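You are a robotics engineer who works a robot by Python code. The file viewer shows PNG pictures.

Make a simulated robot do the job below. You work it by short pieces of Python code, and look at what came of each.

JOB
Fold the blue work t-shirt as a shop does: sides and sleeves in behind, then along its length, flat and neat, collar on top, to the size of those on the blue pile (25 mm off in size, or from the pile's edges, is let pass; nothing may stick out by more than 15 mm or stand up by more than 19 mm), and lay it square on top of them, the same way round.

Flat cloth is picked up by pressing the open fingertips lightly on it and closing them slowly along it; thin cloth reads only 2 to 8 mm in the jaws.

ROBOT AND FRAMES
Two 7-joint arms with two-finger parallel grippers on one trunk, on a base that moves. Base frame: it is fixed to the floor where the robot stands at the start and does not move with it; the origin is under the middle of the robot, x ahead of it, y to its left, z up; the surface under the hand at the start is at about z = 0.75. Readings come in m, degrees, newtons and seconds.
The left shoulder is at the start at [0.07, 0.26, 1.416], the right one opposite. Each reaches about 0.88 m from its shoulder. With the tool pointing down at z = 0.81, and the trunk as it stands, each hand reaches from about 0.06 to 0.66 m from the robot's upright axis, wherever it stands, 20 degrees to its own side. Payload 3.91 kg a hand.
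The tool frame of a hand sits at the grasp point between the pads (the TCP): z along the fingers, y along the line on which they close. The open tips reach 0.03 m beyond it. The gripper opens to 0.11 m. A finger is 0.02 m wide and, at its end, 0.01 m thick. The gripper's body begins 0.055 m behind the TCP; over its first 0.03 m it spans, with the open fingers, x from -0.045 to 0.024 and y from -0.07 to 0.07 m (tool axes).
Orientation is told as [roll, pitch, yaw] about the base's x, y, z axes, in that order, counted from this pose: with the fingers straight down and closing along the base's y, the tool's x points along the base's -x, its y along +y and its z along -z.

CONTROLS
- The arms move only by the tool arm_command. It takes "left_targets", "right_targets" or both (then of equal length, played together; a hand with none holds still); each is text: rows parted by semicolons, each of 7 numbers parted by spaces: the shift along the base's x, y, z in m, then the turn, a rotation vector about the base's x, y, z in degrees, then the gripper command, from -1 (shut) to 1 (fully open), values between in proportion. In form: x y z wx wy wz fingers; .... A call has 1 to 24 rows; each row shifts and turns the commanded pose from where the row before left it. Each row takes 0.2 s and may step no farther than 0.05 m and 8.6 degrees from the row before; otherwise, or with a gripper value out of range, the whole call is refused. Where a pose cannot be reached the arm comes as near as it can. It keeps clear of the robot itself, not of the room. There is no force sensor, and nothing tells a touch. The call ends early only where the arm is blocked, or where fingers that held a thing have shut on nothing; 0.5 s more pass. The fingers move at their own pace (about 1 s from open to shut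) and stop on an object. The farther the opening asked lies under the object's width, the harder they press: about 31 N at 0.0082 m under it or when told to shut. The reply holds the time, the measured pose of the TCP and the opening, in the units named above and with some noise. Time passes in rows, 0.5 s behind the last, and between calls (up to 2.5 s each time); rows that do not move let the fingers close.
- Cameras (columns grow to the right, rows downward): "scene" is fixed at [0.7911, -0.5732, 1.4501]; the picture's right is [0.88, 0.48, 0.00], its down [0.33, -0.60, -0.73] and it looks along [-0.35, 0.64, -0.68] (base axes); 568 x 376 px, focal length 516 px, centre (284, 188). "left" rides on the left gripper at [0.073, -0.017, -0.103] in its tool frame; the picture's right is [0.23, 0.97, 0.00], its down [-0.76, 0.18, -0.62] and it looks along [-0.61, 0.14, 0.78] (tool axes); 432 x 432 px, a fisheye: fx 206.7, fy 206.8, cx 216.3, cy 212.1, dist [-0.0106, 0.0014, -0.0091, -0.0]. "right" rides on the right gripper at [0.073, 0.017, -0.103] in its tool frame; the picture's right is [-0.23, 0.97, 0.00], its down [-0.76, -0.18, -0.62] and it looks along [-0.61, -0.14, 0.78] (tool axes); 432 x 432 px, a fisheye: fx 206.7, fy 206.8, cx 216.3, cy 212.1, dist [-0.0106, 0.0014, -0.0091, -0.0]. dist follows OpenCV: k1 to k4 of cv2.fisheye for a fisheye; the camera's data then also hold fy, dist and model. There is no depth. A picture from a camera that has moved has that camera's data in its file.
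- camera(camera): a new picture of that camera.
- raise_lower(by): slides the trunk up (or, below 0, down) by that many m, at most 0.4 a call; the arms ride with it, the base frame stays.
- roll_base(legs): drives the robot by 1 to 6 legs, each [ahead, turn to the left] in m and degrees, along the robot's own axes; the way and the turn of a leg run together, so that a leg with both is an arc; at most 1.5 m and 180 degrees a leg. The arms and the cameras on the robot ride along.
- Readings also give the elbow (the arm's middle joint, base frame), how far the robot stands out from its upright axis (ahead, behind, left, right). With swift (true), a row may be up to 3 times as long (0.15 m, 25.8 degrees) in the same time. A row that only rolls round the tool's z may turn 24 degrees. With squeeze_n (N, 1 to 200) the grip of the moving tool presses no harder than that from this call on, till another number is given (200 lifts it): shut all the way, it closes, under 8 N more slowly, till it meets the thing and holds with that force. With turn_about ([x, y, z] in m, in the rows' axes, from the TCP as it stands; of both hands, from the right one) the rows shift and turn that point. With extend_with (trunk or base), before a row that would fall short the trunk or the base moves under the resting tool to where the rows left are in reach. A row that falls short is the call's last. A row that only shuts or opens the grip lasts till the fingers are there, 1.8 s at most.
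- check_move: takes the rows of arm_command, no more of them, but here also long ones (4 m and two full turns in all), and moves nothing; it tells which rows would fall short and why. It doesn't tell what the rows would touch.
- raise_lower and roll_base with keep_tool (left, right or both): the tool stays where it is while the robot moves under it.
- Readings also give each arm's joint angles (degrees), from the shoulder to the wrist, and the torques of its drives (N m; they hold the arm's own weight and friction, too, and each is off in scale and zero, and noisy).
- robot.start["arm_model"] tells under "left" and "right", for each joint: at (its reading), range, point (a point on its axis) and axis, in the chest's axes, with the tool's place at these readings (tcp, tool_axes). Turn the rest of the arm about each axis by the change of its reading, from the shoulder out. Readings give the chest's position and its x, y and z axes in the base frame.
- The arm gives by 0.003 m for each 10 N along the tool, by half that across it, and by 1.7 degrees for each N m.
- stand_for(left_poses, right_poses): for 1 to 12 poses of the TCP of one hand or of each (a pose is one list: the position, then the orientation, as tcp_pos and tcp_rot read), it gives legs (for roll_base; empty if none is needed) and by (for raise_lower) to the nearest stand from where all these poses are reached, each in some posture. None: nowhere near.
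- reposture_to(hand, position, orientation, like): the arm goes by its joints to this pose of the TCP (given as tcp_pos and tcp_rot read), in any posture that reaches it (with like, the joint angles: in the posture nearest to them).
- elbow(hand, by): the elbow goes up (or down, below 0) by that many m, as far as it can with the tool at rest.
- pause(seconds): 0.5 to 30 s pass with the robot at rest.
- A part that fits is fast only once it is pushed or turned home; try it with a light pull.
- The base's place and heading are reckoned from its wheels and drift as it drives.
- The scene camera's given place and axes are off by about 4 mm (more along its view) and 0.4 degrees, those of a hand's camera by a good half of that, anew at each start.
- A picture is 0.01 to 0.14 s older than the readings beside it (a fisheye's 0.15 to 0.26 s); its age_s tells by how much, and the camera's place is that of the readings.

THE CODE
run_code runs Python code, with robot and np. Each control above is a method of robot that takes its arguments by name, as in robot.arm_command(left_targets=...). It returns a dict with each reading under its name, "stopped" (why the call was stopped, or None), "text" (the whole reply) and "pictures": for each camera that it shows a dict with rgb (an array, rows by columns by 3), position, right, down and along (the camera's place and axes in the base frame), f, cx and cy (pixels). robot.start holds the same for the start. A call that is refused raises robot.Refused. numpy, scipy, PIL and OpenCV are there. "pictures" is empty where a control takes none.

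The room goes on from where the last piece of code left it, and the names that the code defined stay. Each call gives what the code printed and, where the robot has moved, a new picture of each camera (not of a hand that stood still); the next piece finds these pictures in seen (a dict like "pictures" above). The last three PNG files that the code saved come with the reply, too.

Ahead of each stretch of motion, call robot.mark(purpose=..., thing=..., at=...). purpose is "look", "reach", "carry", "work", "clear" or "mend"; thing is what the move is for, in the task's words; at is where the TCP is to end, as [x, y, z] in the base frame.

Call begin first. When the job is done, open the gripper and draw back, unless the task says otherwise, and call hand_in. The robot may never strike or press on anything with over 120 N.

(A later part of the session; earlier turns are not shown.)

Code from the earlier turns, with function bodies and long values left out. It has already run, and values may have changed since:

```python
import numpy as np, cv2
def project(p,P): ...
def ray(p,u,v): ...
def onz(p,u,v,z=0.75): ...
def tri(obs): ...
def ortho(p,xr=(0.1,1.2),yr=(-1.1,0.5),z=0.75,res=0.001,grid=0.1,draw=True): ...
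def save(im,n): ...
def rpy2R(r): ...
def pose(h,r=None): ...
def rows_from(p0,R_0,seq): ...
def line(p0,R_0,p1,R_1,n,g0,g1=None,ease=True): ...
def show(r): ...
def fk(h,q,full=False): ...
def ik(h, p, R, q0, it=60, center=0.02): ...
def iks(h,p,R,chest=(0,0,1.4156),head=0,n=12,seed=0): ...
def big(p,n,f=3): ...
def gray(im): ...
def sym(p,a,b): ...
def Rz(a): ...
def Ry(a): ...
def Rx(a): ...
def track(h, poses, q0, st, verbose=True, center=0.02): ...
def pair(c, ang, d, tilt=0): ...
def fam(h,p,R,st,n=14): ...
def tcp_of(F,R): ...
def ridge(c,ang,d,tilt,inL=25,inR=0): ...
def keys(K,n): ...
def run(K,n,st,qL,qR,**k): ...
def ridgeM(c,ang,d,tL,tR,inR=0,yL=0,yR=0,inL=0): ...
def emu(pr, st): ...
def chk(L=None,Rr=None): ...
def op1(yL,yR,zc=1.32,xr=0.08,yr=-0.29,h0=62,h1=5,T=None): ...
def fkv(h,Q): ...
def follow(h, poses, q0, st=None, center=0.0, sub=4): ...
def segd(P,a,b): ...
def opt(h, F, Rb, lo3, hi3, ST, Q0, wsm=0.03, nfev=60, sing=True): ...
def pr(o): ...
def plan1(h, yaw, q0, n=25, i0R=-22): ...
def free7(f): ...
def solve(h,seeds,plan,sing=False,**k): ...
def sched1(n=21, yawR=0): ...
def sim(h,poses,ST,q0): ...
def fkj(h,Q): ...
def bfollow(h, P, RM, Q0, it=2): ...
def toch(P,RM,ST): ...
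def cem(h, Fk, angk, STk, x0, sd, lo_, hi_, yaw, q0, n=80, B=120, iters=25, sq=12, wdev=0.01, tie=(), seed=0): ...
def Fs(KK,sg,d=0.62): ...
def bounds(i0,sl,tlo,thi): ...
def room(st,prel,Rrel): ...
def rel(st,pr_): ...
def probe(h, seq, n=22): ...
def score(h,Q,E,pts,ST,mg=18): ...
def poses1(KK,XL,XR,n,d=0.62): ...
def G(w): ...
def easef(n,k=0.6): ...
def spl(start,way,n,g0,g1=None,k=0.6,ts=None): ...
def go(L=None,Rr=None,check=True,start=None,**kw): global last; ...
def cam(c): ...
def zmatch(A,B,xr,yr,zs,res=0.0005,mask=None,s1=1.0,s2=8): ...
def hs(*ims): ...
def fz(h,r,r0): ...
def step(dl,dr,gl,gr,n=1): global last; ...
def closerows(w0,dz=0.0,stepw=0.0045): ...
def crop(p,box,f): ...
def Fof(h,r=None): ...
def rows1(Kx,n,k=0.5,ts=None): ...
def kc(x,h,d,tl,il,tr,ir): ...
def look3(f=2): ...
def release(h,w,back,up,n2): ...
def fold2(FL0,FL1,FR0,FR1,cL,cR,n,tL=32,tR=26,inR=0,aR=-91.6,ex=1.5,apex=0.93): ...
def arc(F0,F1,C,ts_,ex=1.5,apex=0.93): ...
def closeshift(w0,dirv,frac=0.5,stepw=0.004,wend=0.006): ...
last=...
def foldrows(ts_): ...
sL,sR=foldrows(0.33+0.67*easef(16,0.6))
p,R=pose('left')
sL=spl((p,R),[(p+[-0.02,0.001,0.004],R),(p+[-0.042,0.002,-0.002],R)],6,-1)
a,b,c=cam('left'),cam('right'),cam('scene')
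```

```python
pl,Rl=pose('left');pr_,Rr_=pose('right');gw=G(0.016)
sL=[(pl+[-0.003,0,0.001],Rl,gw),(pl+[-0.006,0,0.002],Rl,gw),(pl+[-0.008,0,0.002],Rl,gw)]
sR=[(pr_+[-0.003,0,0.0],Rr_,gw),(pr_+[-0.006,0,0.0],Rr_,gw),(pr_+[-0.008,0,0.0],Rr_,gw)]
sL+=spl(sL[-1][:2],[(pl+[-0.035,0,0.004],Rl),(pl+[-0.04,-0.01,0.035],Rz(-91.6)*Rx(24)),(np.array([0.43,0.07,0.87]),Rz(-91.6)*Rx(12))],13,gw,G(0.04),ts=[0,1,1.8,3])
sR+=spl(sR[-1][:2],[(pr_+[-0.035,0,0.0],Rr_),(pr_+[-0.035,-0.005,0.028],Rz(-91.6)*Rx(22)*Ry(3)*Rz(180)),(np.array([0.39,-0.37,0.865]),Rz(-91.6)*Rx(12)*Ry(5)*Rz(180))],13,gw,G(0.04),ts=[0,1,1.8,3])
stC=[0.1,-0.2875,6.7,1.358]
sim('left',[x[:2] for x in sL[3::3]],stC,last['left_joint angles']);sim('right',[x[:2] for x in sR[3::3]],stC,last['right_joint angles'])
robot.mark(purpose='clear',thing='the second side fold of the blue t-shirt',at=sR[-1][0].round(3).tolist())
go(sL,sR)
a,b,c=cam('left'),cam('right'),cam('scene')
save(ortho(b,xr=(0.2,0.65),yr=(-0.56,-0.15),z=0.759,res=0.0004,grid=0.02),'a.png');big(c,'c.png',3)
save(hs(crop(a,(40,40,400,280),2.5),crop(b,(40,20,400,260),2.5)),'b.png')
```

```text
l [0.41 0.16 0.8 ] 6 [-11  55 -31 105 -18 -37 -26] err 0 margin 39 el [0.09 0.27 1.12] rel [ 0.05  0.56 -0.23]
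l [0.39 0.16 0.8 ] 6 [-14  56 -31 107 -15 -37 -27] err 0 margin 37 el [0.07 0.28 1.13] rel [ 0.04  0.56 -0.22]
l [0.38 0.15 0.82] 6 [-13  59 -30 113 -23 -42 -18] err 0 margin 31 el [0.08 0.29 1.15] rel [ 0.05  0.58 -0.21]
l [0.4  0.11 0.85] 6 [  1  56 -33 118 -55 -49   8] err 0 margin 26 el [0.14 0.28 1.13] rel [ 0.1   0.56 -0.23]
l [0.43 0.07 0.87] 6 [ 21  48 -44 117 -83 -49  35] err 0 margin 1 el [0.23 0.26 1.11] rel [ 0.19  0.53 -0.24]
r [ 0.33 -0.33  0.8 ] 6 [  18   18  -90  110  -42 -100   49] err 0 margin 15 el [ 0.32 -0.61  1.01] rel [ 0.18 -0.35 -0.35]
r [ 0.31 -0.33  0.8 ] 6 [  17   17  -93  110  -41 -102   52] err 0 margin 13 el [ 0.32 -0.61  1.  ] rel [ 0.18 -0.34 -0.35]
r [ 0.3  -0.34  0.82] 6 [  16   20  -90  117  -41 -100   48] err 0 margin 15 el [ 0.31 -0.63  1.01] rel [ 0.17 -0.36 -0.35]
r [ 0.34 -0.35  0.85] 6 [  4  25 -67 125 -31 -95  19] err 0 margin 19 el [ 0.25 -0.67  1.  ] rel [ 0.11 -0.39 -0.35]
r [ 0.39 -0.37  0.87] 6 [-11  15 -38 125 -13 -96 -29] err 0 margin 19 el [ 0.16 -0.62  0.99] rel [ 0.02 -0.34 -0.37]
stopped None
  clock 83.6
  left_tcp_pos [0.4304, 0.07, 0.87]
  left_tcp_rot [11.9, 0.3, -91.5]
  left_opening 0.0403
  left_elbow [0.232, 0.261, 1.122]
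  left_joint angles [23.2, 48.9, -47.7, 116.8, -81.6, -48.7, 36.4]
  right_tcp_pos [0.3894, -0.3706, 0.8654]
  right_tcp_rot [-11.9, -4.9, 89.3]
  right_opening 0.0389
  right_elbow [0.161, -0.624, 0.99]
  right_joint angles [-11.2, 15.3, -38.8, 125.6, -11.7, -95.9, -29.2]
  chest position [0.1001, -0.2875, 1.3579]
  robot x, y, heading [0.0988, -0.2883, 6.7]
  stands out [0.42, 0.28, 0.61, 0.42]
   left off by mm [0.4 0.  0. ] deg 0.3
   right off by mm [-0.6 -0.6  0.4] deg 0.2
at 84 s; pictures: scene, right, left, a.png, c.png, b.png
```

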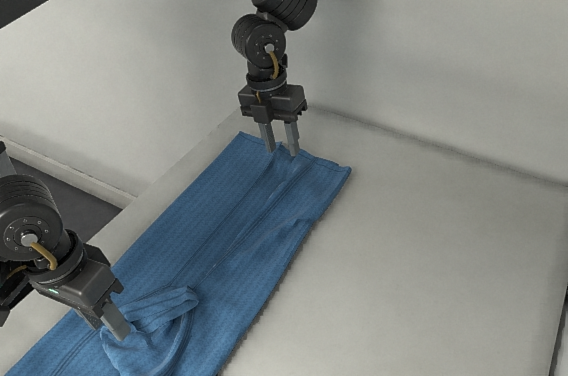

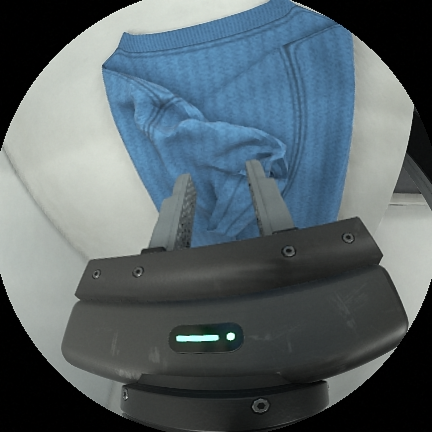

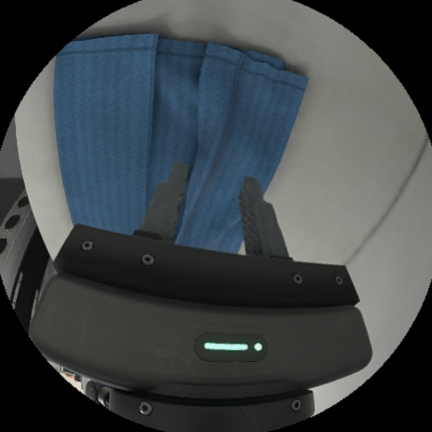

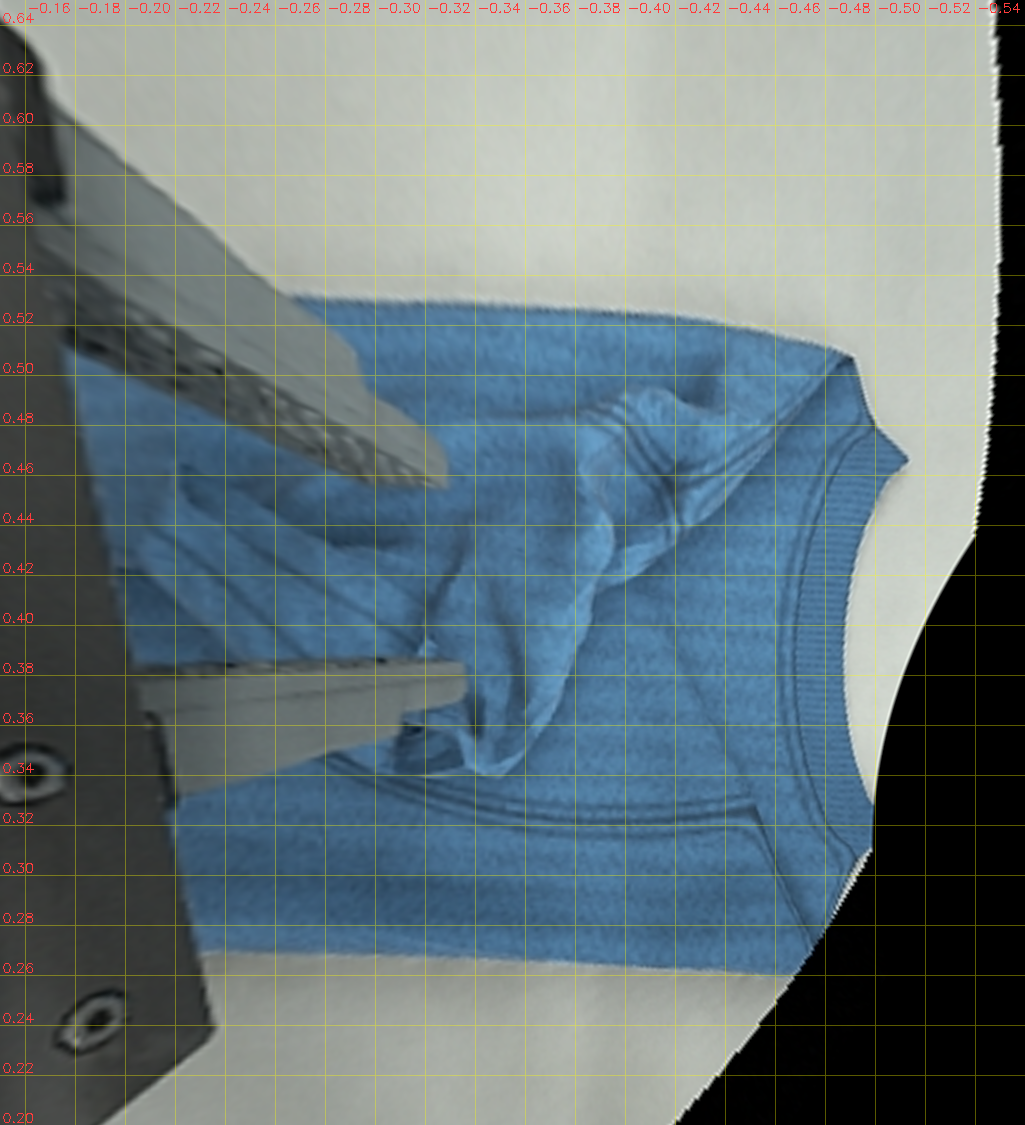

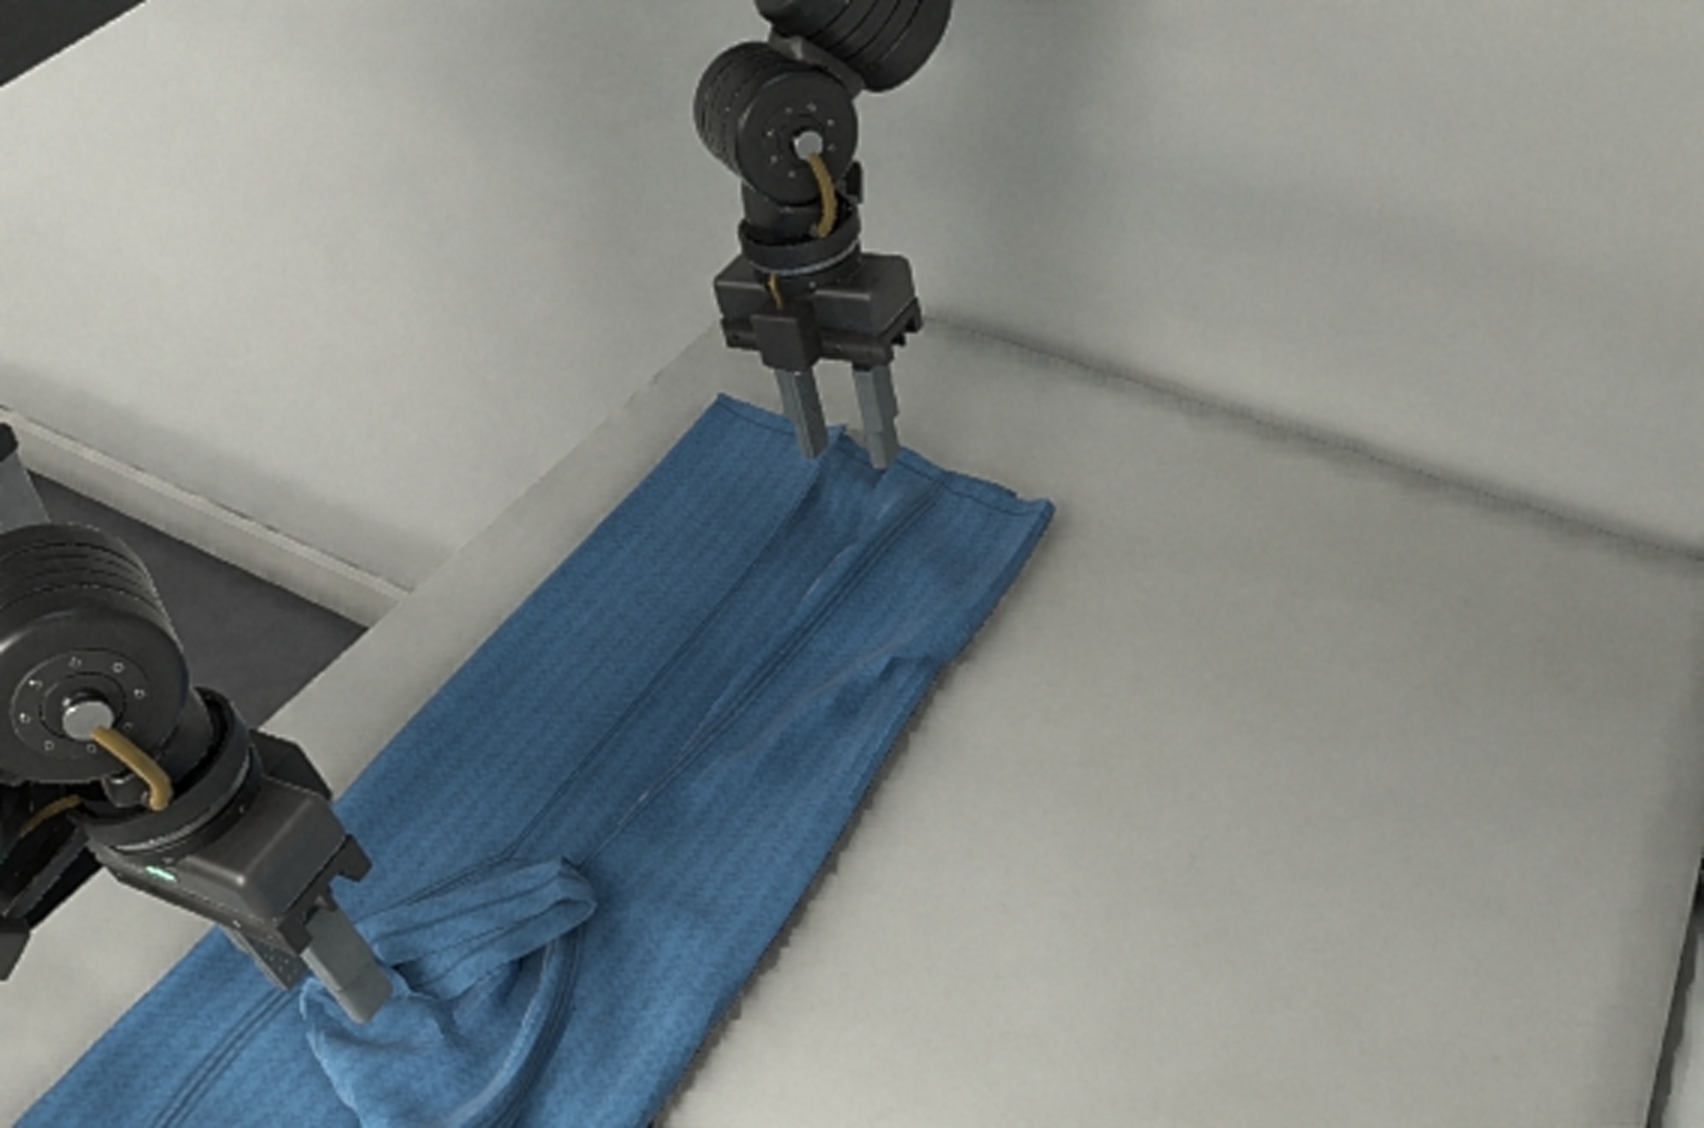

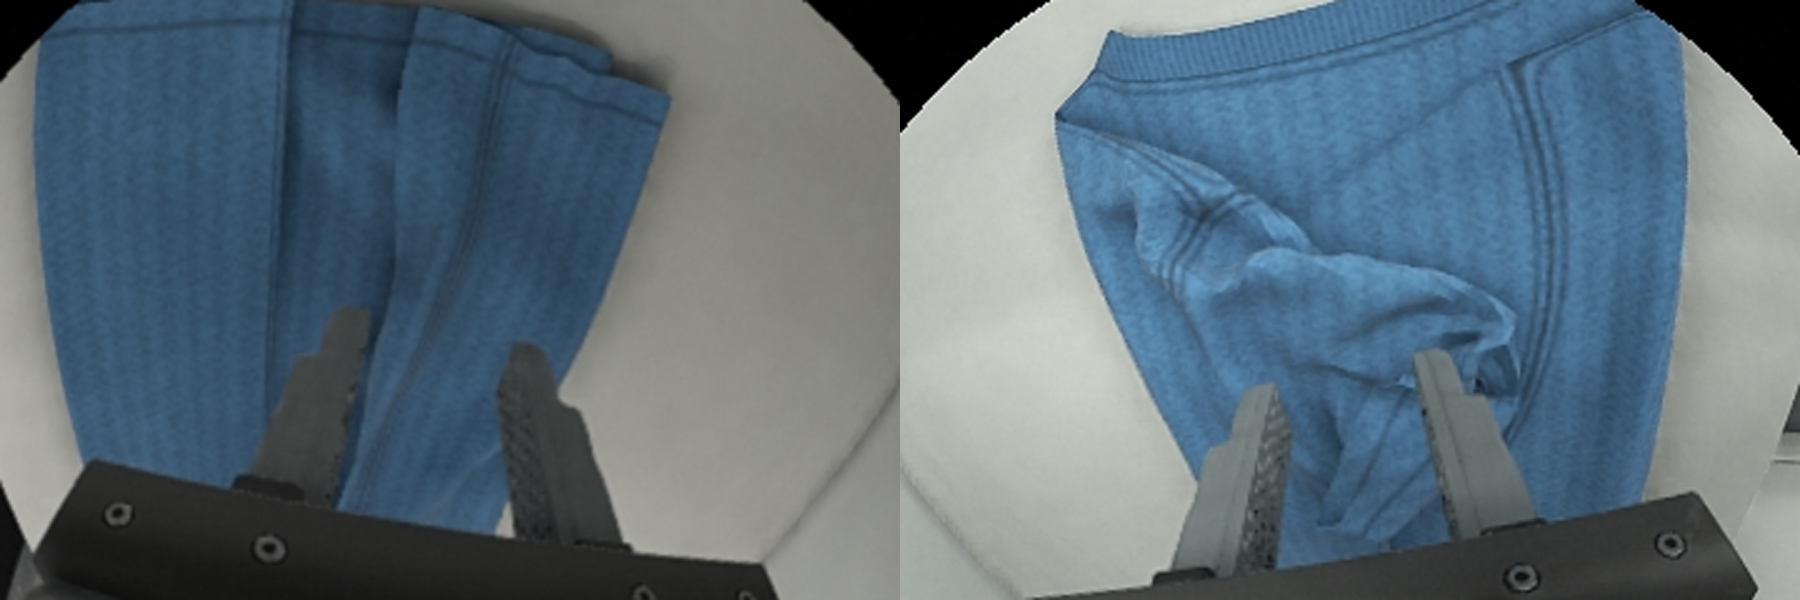

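```python
PL7,PR7,S7=a,b,c
def moved(p,dx,dy,dth,dz=0,piv=(0.4,-0.2)):
    q=dict(p);R=Rz(dth);pv=np.array([piv[0],piv[1],0])
    q['position']=R.apply(np.asarray(p['position'])-pv)+pv+[dx,dy,dz]
    for k in ('right','down','along'): q[k]=R.apply(p[k])
    return q
def avg(c_,n=4):
    ps=[cam(c_) for i in range(n)];p=dict(ps[0]);p['rgb']=np.mean([x['rgb'] for x in ps],0).round().astype(np.uint8)
    for k in ('position','right','down','along'): p[k]=np.mean([x[k] for x in ps],0)
    return p
PL7,PR7,S7=avg('left'),avg('right'),avg('scene')
# scene camera -> present robot frame, from marks on the first flap and the table edge
def o2w(px,py,xr,yr,res): return np.array([xr[1]-py*res,yr[1]-px*res])
A_=ortho(S7,(0.15,0.65),(-0.55,0.3),0.757,0.0006,0.05);B_=ortho(PL7,(0.15,0.65),(-0.2,0.3),0.757,0.0006,0.05)
save(A_,'a.png');save(B_,'b.png')
save(hs(crop(S7,(70,270,230,376),6),crop(PR7,(110,70,310,240),3.75)),'c.png')
```

```text
at 84 s; pictures: a.png, b.png, c.png
```

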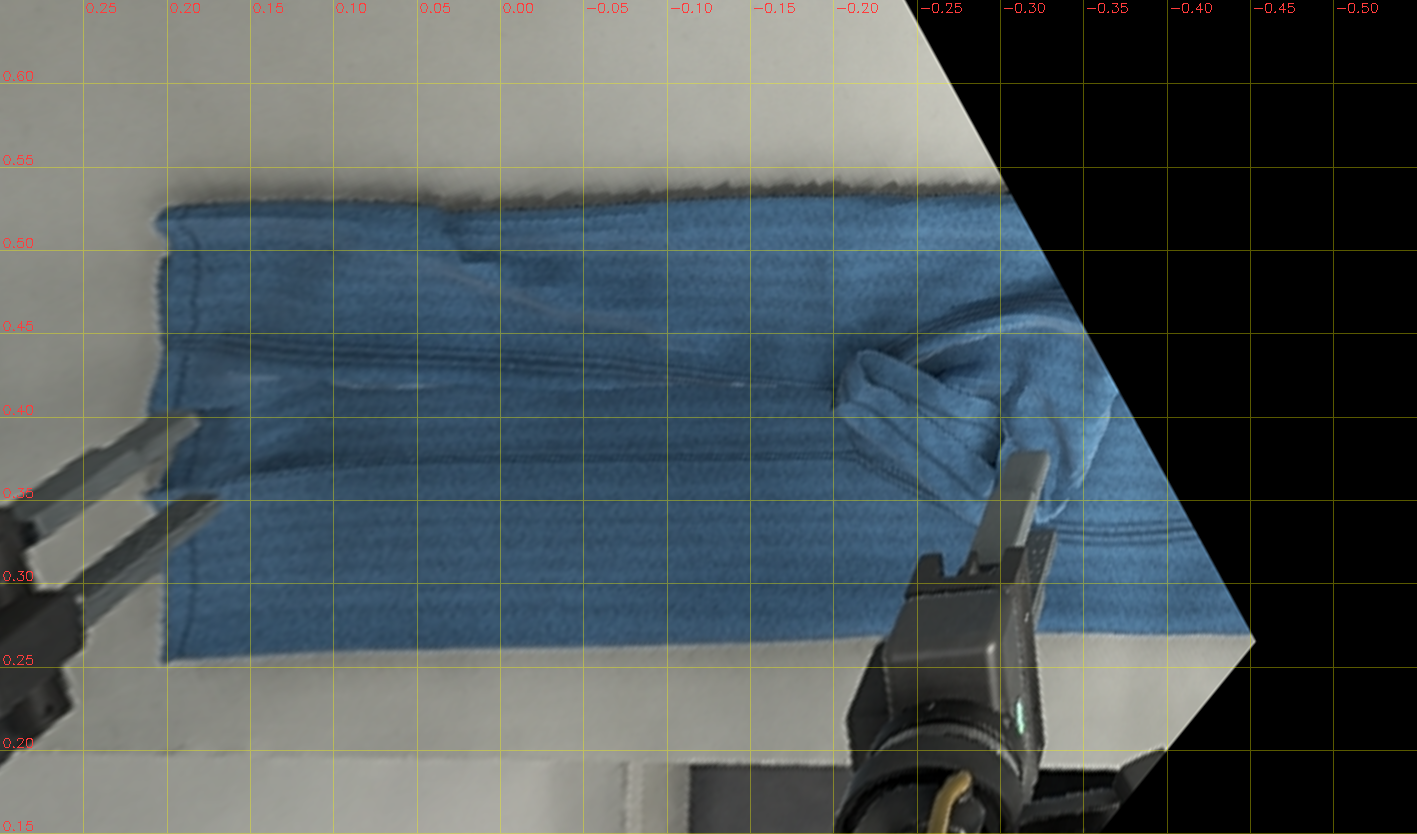

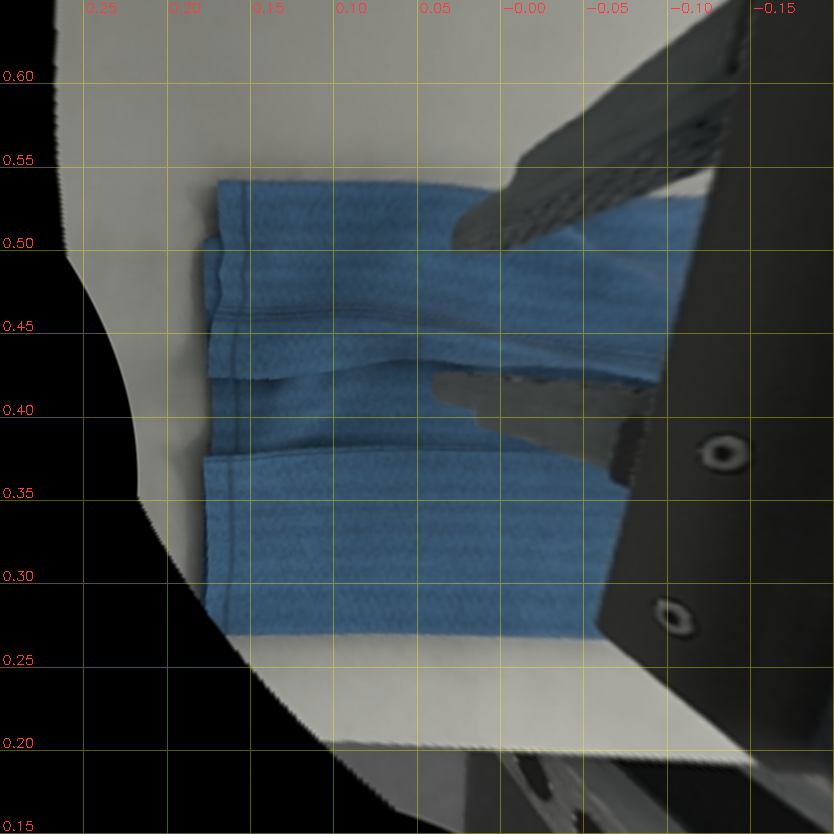

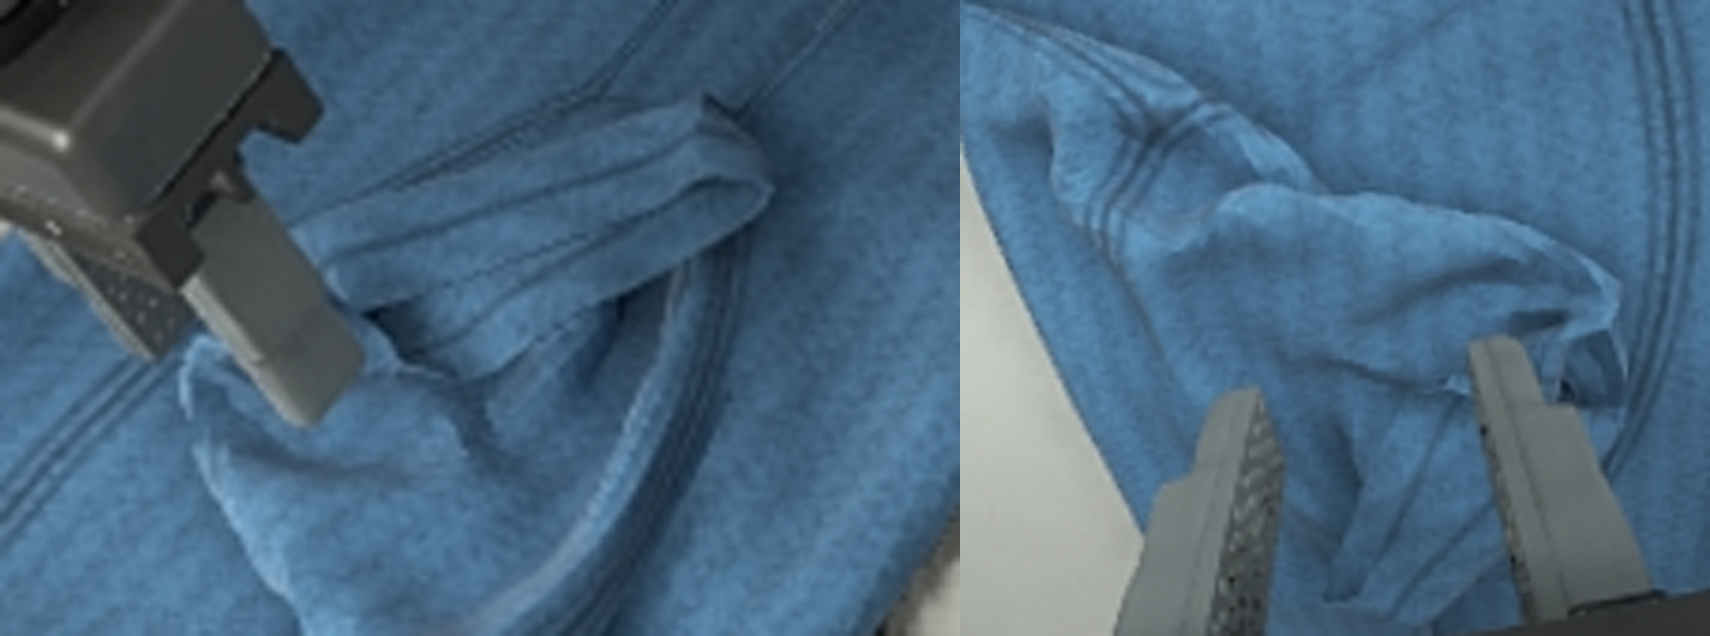

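```python
Sx=moved(S7,0.0,-0.030,-2.4)
def sc(u,v): return (u/6+70-0.42,v/6+270-0.42)
def rc(u,v): return ((u-960)/3.75+110-0.37,v/3.75+70-0.37)
for n_,s_,r_ in [('cuff corner',(770,190),(1328,598)),('ridge tip',(190,350),(1618,295)),('cuff kink',(455,378),(1375,385)),('pleat',(345,468),(1335,308))]:
    print(n_,tri([(Sx,*sc(*s_)),(PR7,*rc(*r_))]))
def sweep(A,B,xr,yr,zs,res=0.001,win=9):
    C=[]
    for z in zs:
        f=lambda p:(lambda g_:cv2.GaussianBlur(g_,(0,0),1.2)-cv2.GaussianBlur(g_,(0,0),6))(np.log(gray(ortho(p,xr,yr,z,res,draw=False))+5))
        a_,b_=f(A),f(B);bl=lambda x:cv2.GaussianBlur(x,(0,0),win)
        C.append(bl(a_*b_)/np.sqrt(bl(a_*a_)*bl(b_*b_)+1e-12))
    C=np.array(C);return zs[C.argmax(0)],C.max(0)
def hmap(Z,C,base,z0,z1,f=3,thr=0.35):
    im=cv2.applyColorMap(np.clip((Z-z0)/(z1-z0)*255,0,255).astype(np.uint8),cv2.COLORMAP_JET)[...,::-1].copy();im[C<thr]=0
    return cv2.resize(hs(base,im),None,fx=f,fy=f,interpolation=cv2.INTER_NEAREST)
xr,yr=(0.26,0.54),(-0.45,-0.18)
Z,C=sweep(Sx,PR7,xr,yr,np.arange(0.745,0.795,0.001))
save(hmap(Z,C,ortho(PR7,xr,yr,0.765,0.001,0.05),0.75,0.79),'a.png')
```

```text
cuff corner (array([ 0.44838885, -0.25769565,  0.78371959]), [0.00378541082578627, 0.003785410825786295])
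ridge tip (array([ 0.34134875, -0.35692146,  0.77332269]), [0.002749023810953446, 0.002749023810953455])
cuff kink (array([ 0.40962802, -0.3384029 ,  0.77958433]), [0.0011046259792167122, 0.0011046259792167057])
pleat (array([ 0.40867415, -0.373191  ,  0.79400169]), [0.002860552652509418, 0.0028605526525093154])
at 84 s; pictures: a.png
```

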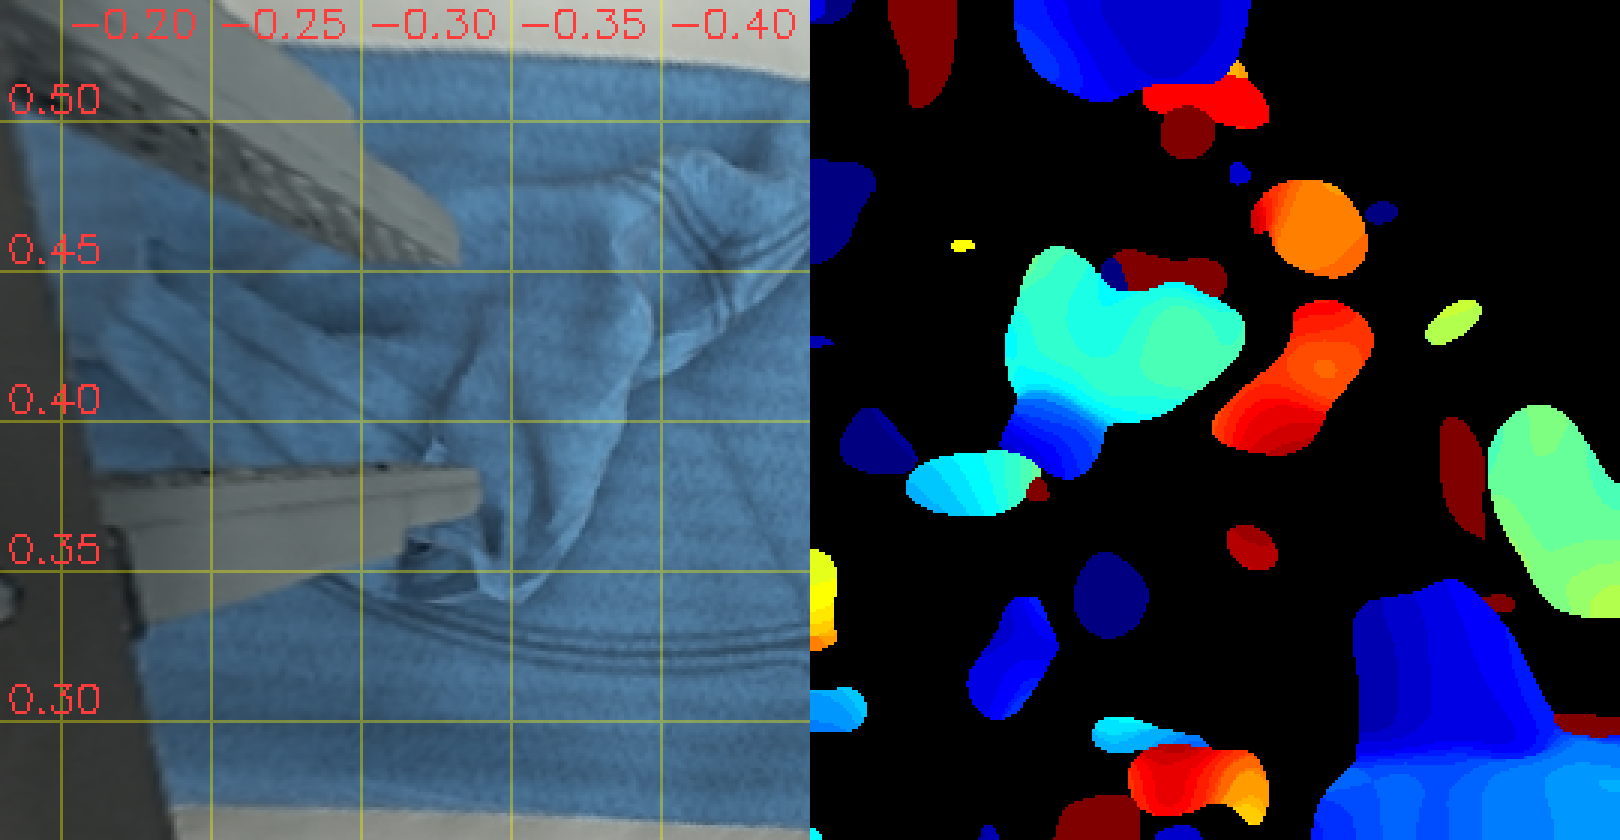

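```python
robot.mark(purpose='mend',thing='the rumpled sleeve of the blue t-shirt',at=[0.375,-0.335,0.835])
RRv=Rz(-91.6)*Rz(180)
sR=spl(pose('right'),[(np.array([0.375,-0.345,0.838]),Rz(-91.6)*Rx(6)*Ry(5)*Rz(180))],6,G(0.05),G(0.075))
sim('right',[sR[-1][:2]],stC,last['right_joint angles'])
go(None,sR)
PR8=avg('right');S8=avg('scene');Sx=moved(S8,0.0,-0.030,-2.4)
save(crop(PR8,(110,60,330,260),6),'a.png');save(crop(S8,(70,270,230,376),8),'b.png')
xr,yr=(0.28,0.54),(-0.50,-0.20)
Z,C=sweep(PR7,PR8,xr,yr,np.arange(0.745,0.80,0.001),win=6)
save(hmap(Z,C,ortho(PR8,xr,yr,0.768,0.001,0.05),0.75,0.79),'c.png')
```

```text
r [ 0.38 -0.34  0.84] 6 [-12  10 -38 119 -10 -96 -34] err 0 margin 19 el [ 0.15 -0.59  0.99] rel [ 0.01 -0.31 -0.37]
stopped None
  clock 85.5
  left_tcp_pos [0.43, 0.0701, 0.87]
  left_tcp_rot [11.9, 0.3, -91.6]
  left_opening 0.0403
  left_elbow [0.232, 0.261, 1.122]
  left_joint angles [23.2, 48.9, -47.6, 116.8, -81.6, -48.6, 36.4]
  right_tcp_pos [0.3753, -0.3446, 0.8378]
  right_tcp_rot [-6.2, -5.1, 88.8]
  right_opening 0.0756
  right_elbow [0.149, -0.59, 0.985]
  right_joint angles [-12.3, 9.7, -37.7, 118.9, -10.4, -95.4, -32.9]
  chest position [0.1001, -0.2877, 1.3579]
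  robot x, y, heading [0.0987, -0.2883, 6.7]
  stands out [0.42, 0.28, 0.61, 0.38]
   right off by mm [ 0.3  0.4 -0.2] deg 0.3
at 86 s; pictures: scene, right, a.png, b.png, c.png
```

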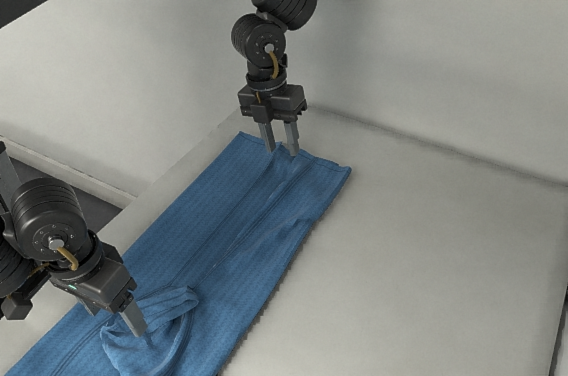

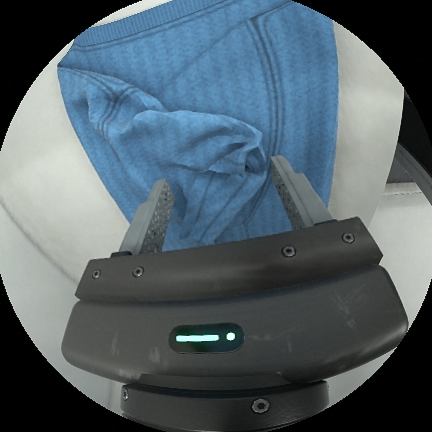

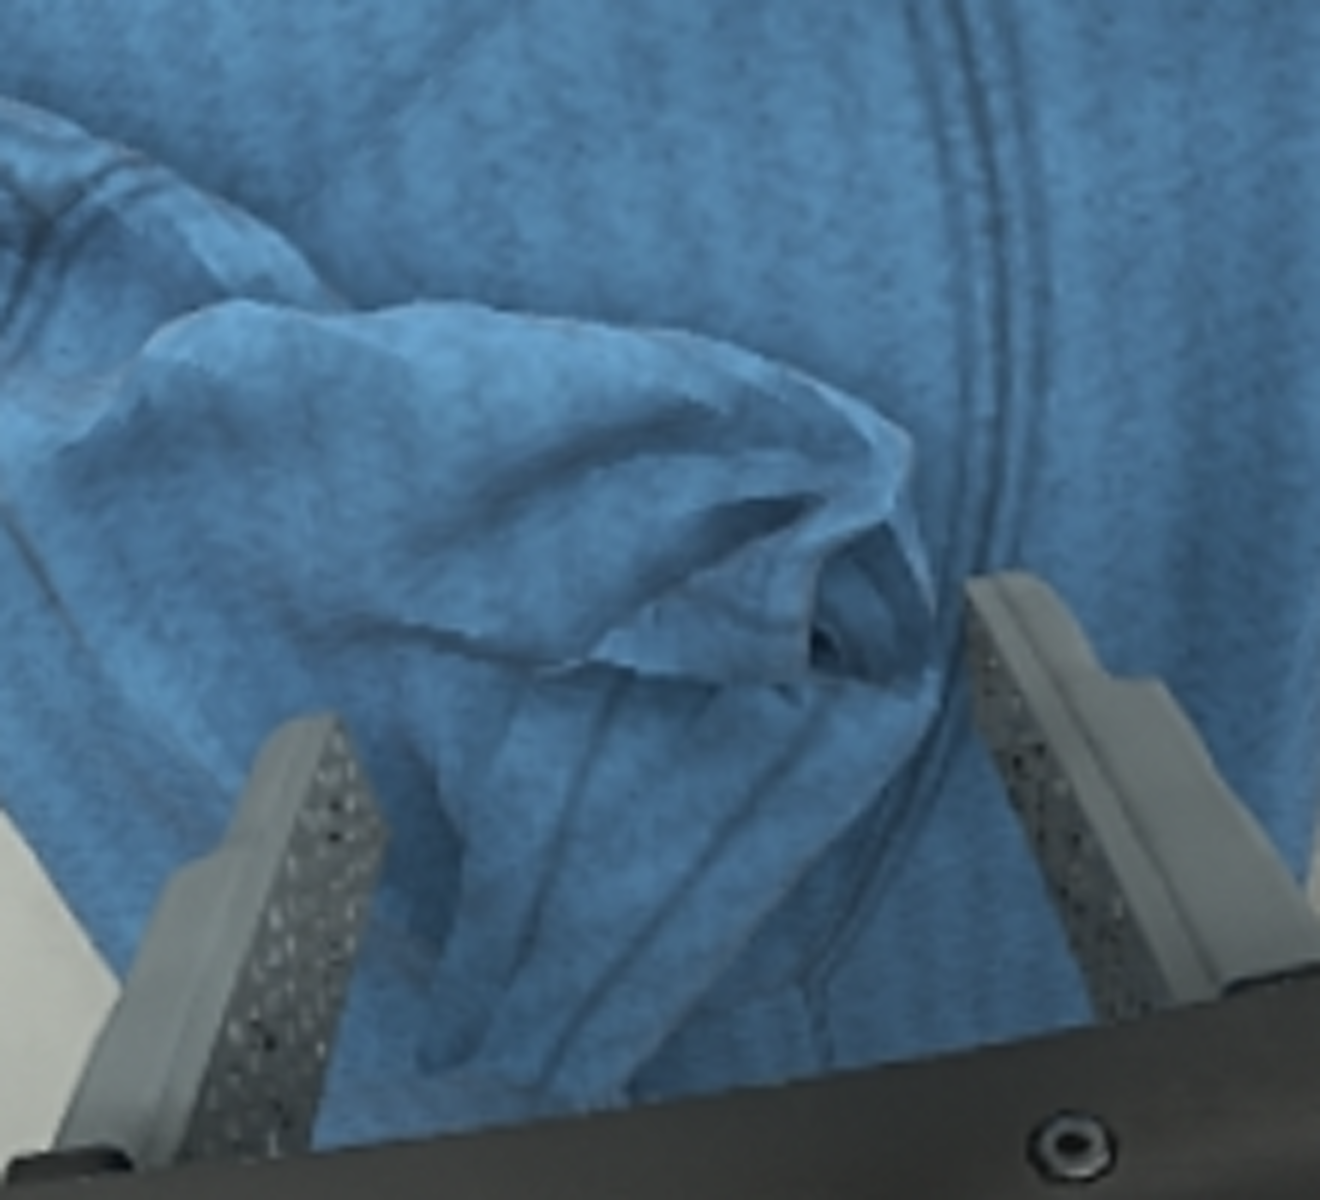

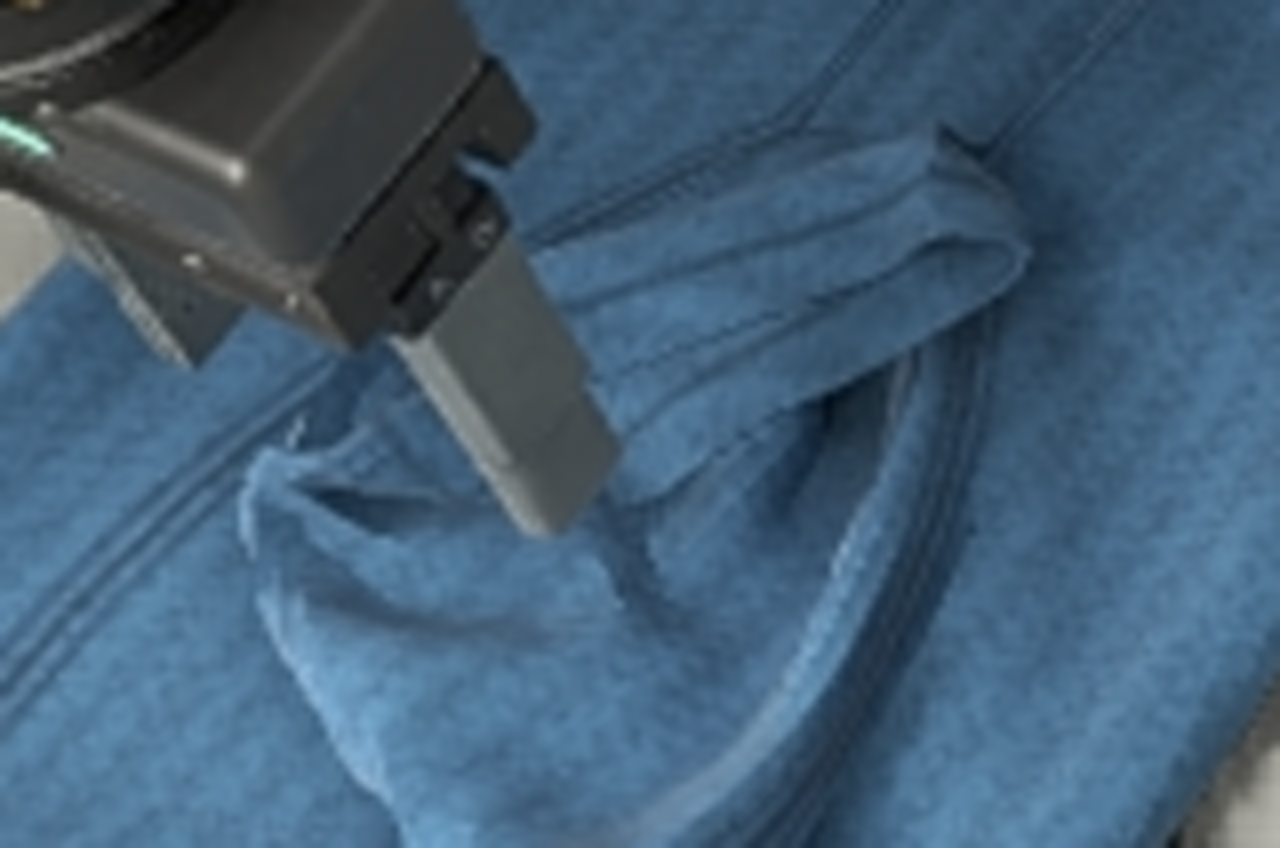

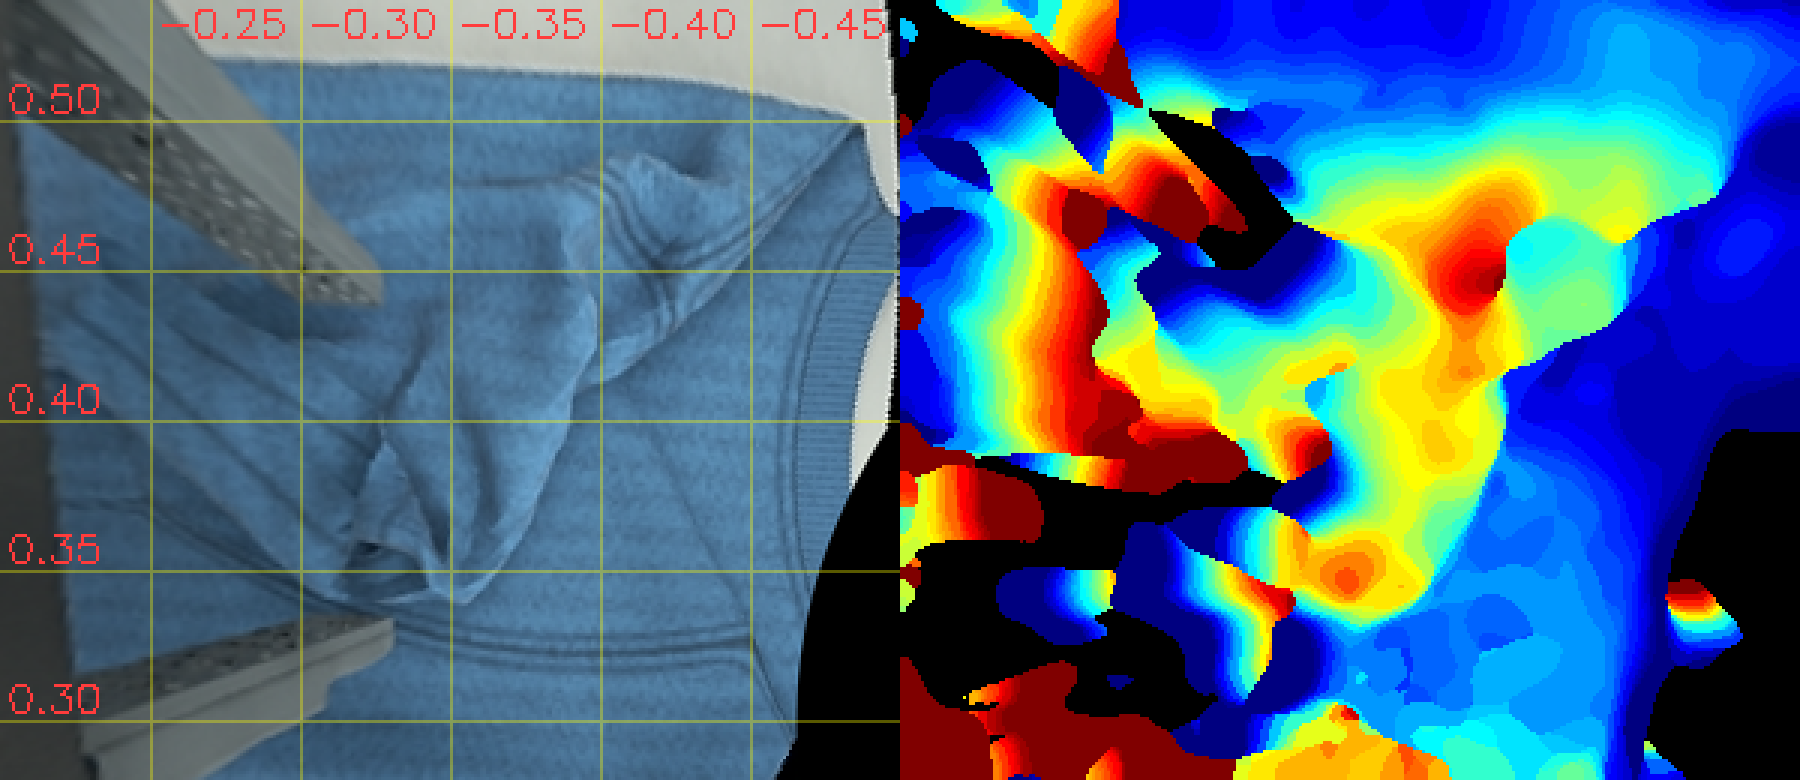

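```python
def rc(u,v): return (u/6+110-0.42,v/6+60-0.42)
def sc(u,v): return (u/8+70-0.44,v/8+270-0.44)
def on_line(pR,uv,pS,poly):
    best=None
    for (a1,a2) in zip(poly,poly[1:]):
        for t in np.linspace(0,1,30):
            s_=np.array(a1)*(1-t)+np.array(a2)*t;X,e=tri([(pR,*uv),(pS,*sc(*s_))])
            if best is None or e[0]<best[1]: best=(X.round(4),round(e[0],4),s_.round())
    return best
edgeS=[(560,520),(620,507),(660,492),(800,400),(1000,288),(1030,250)]
for uv in [(520,690),(490,770),(468,860),(445,970),(422,1055)]: print('front cuff',on_line(PR8,rc(*uv),Sx,edgeS))
backS=[(420,300),(540,250),(700,195),(930,135)]
for uv in [(880,790),(780,900),(660,1040)]: print('back cuff',on_line(PR8,rc(*uv),Sx,backS))
print('lead',tri([(PR8,*rc(905,440)),(Sx,*sc(243,500))]),tri([(PR8,*rc(890,512)),(Sx,*sc(262,455))]))
print('check armpit 1',tri([(PR8,*rc(812,985)),(Sx,*sc(800,125))]))
def rc7(u,v): return ((u-960)/3.75+110-0.37,v/3.75+70-0.37)
print('tip',tri([(PR8,*rc(570,668)),(PR7,*rc7(1440,382))]))
print('junction',tri([(PR8,*rc(15,275)),(PR7,*rc7(1150,135))]))
```

```text
front cuff (array([ 0.4093, -0.319 ,  0.76  ]), 0.0001, array([689., 473.]))
front cuff (array([ 0.4181, -0.3068,  0.7648]), 0.0002, array([761., 425.]))
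front cuff (array([ 0.4281, -0.2896,  0.7673]), 0.0, array([855., 369.]))
front cuff (array([ 0.4426, -0.2637,  0.7686]), 0.0001, array([993., 292.]))
front cuff (array([ 0.4487, -0.2572,  0.782 ]), 0.0024, array([1030.,  250.]))
back cuff (array([ 0.3534, -0.2793,  0.7516]), 0.0, array([590., 233.]))
back cuff (array([ 0.3758, -0.2604,  0.7576]), 0.0, array([732., 187.]))
back cuff (array([ 0.4071, -0.2342,  0.765 ]), 0.002, array([930., 135.]))
lead (array([ 0.34036936, -0.359085  ,  0.7672678 ]), [0.0044796871150477825, 0.0044796871150476385]) (array([ 0.34466893, -0.3547512 ,  0.7799702 ]), [0.004669691719811976, 0.004669691719811992])
check armpit 1 (array([ 0.37523408, -0.23723619,  0.75552236]), [0.0034377789832651345, 0.0034377789832651436])
tip (array([ 0.39004006, -0.33970511,  0.78779339]), [0.0013162843344121464, 0.001316284334412164])
junction (array([ 0.4527013 , -0.41763351,  0.77119826]), [0.0027044340204216825, 0.002704434020421756])
at 86 s; pictures: none, as the robot has not moved
```

```python
RRm=Rz(-91.6)*Ry(5)*Rz(180)
sR=spl(pose('right'),[(tcp_of([0.388,-0.331,0.796],RRm),RRm)],4,G(0.06),G(0.046))
go(None,sR)
PR9=avg('right');S9=avg('scene')
save(crop(PR9,(130,100,310,250),7),'a.png');save(crop(S9,(70,270,230,376),8),'b.png')
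xr,yr=(0.33,0.46),(-0.39,-0.27)
Z,C=sweep(PR8,PR9,xr,yr,np.arange(0.75,0.80,0.001),res=0.0005,win=6)
save(hmap(Z,C,ortho(PR9,xr,yr,0.778,0.0005,0.02),0.75,0.79),'c.png')
```

```text
stopped None
  clock 86.7
  left_tcp_pos [0.4301, 0.0702, 0.8699]
  left_tcp_rot [11.9, 0.3, -91.6]
  left_opening 0.0403
  left_elbow [0.232, 0.261, 1.122]
  left_joint angles [23.2, 48.9, -47.7, 116.8, -81.6, -48.6, 36.4]
  right_tcp_pos [0.3875, -0.3331, 0.826]
  right_tcp_rot [0.2, -4.7, 88.4]
  right_opening 0.0459
  right_elbow [0.143, -0.537, 0.983]
  right_joint angles [-12.6, 1.2, -29.7, 113.1, -8.7, -99.0, -44.1]
  chest position [0.1002, -0.2874, 1.3579]
  robot x, y, heading [0.0987, -0.2883, 6.7]
  stands out [0.42, 0.28, 0.61, 0.33]
   right off by mm [-0.4  0.5  0.1] deg 0.4
at 87 s; pictures: scene, right, a.png, b.png, c.png
```

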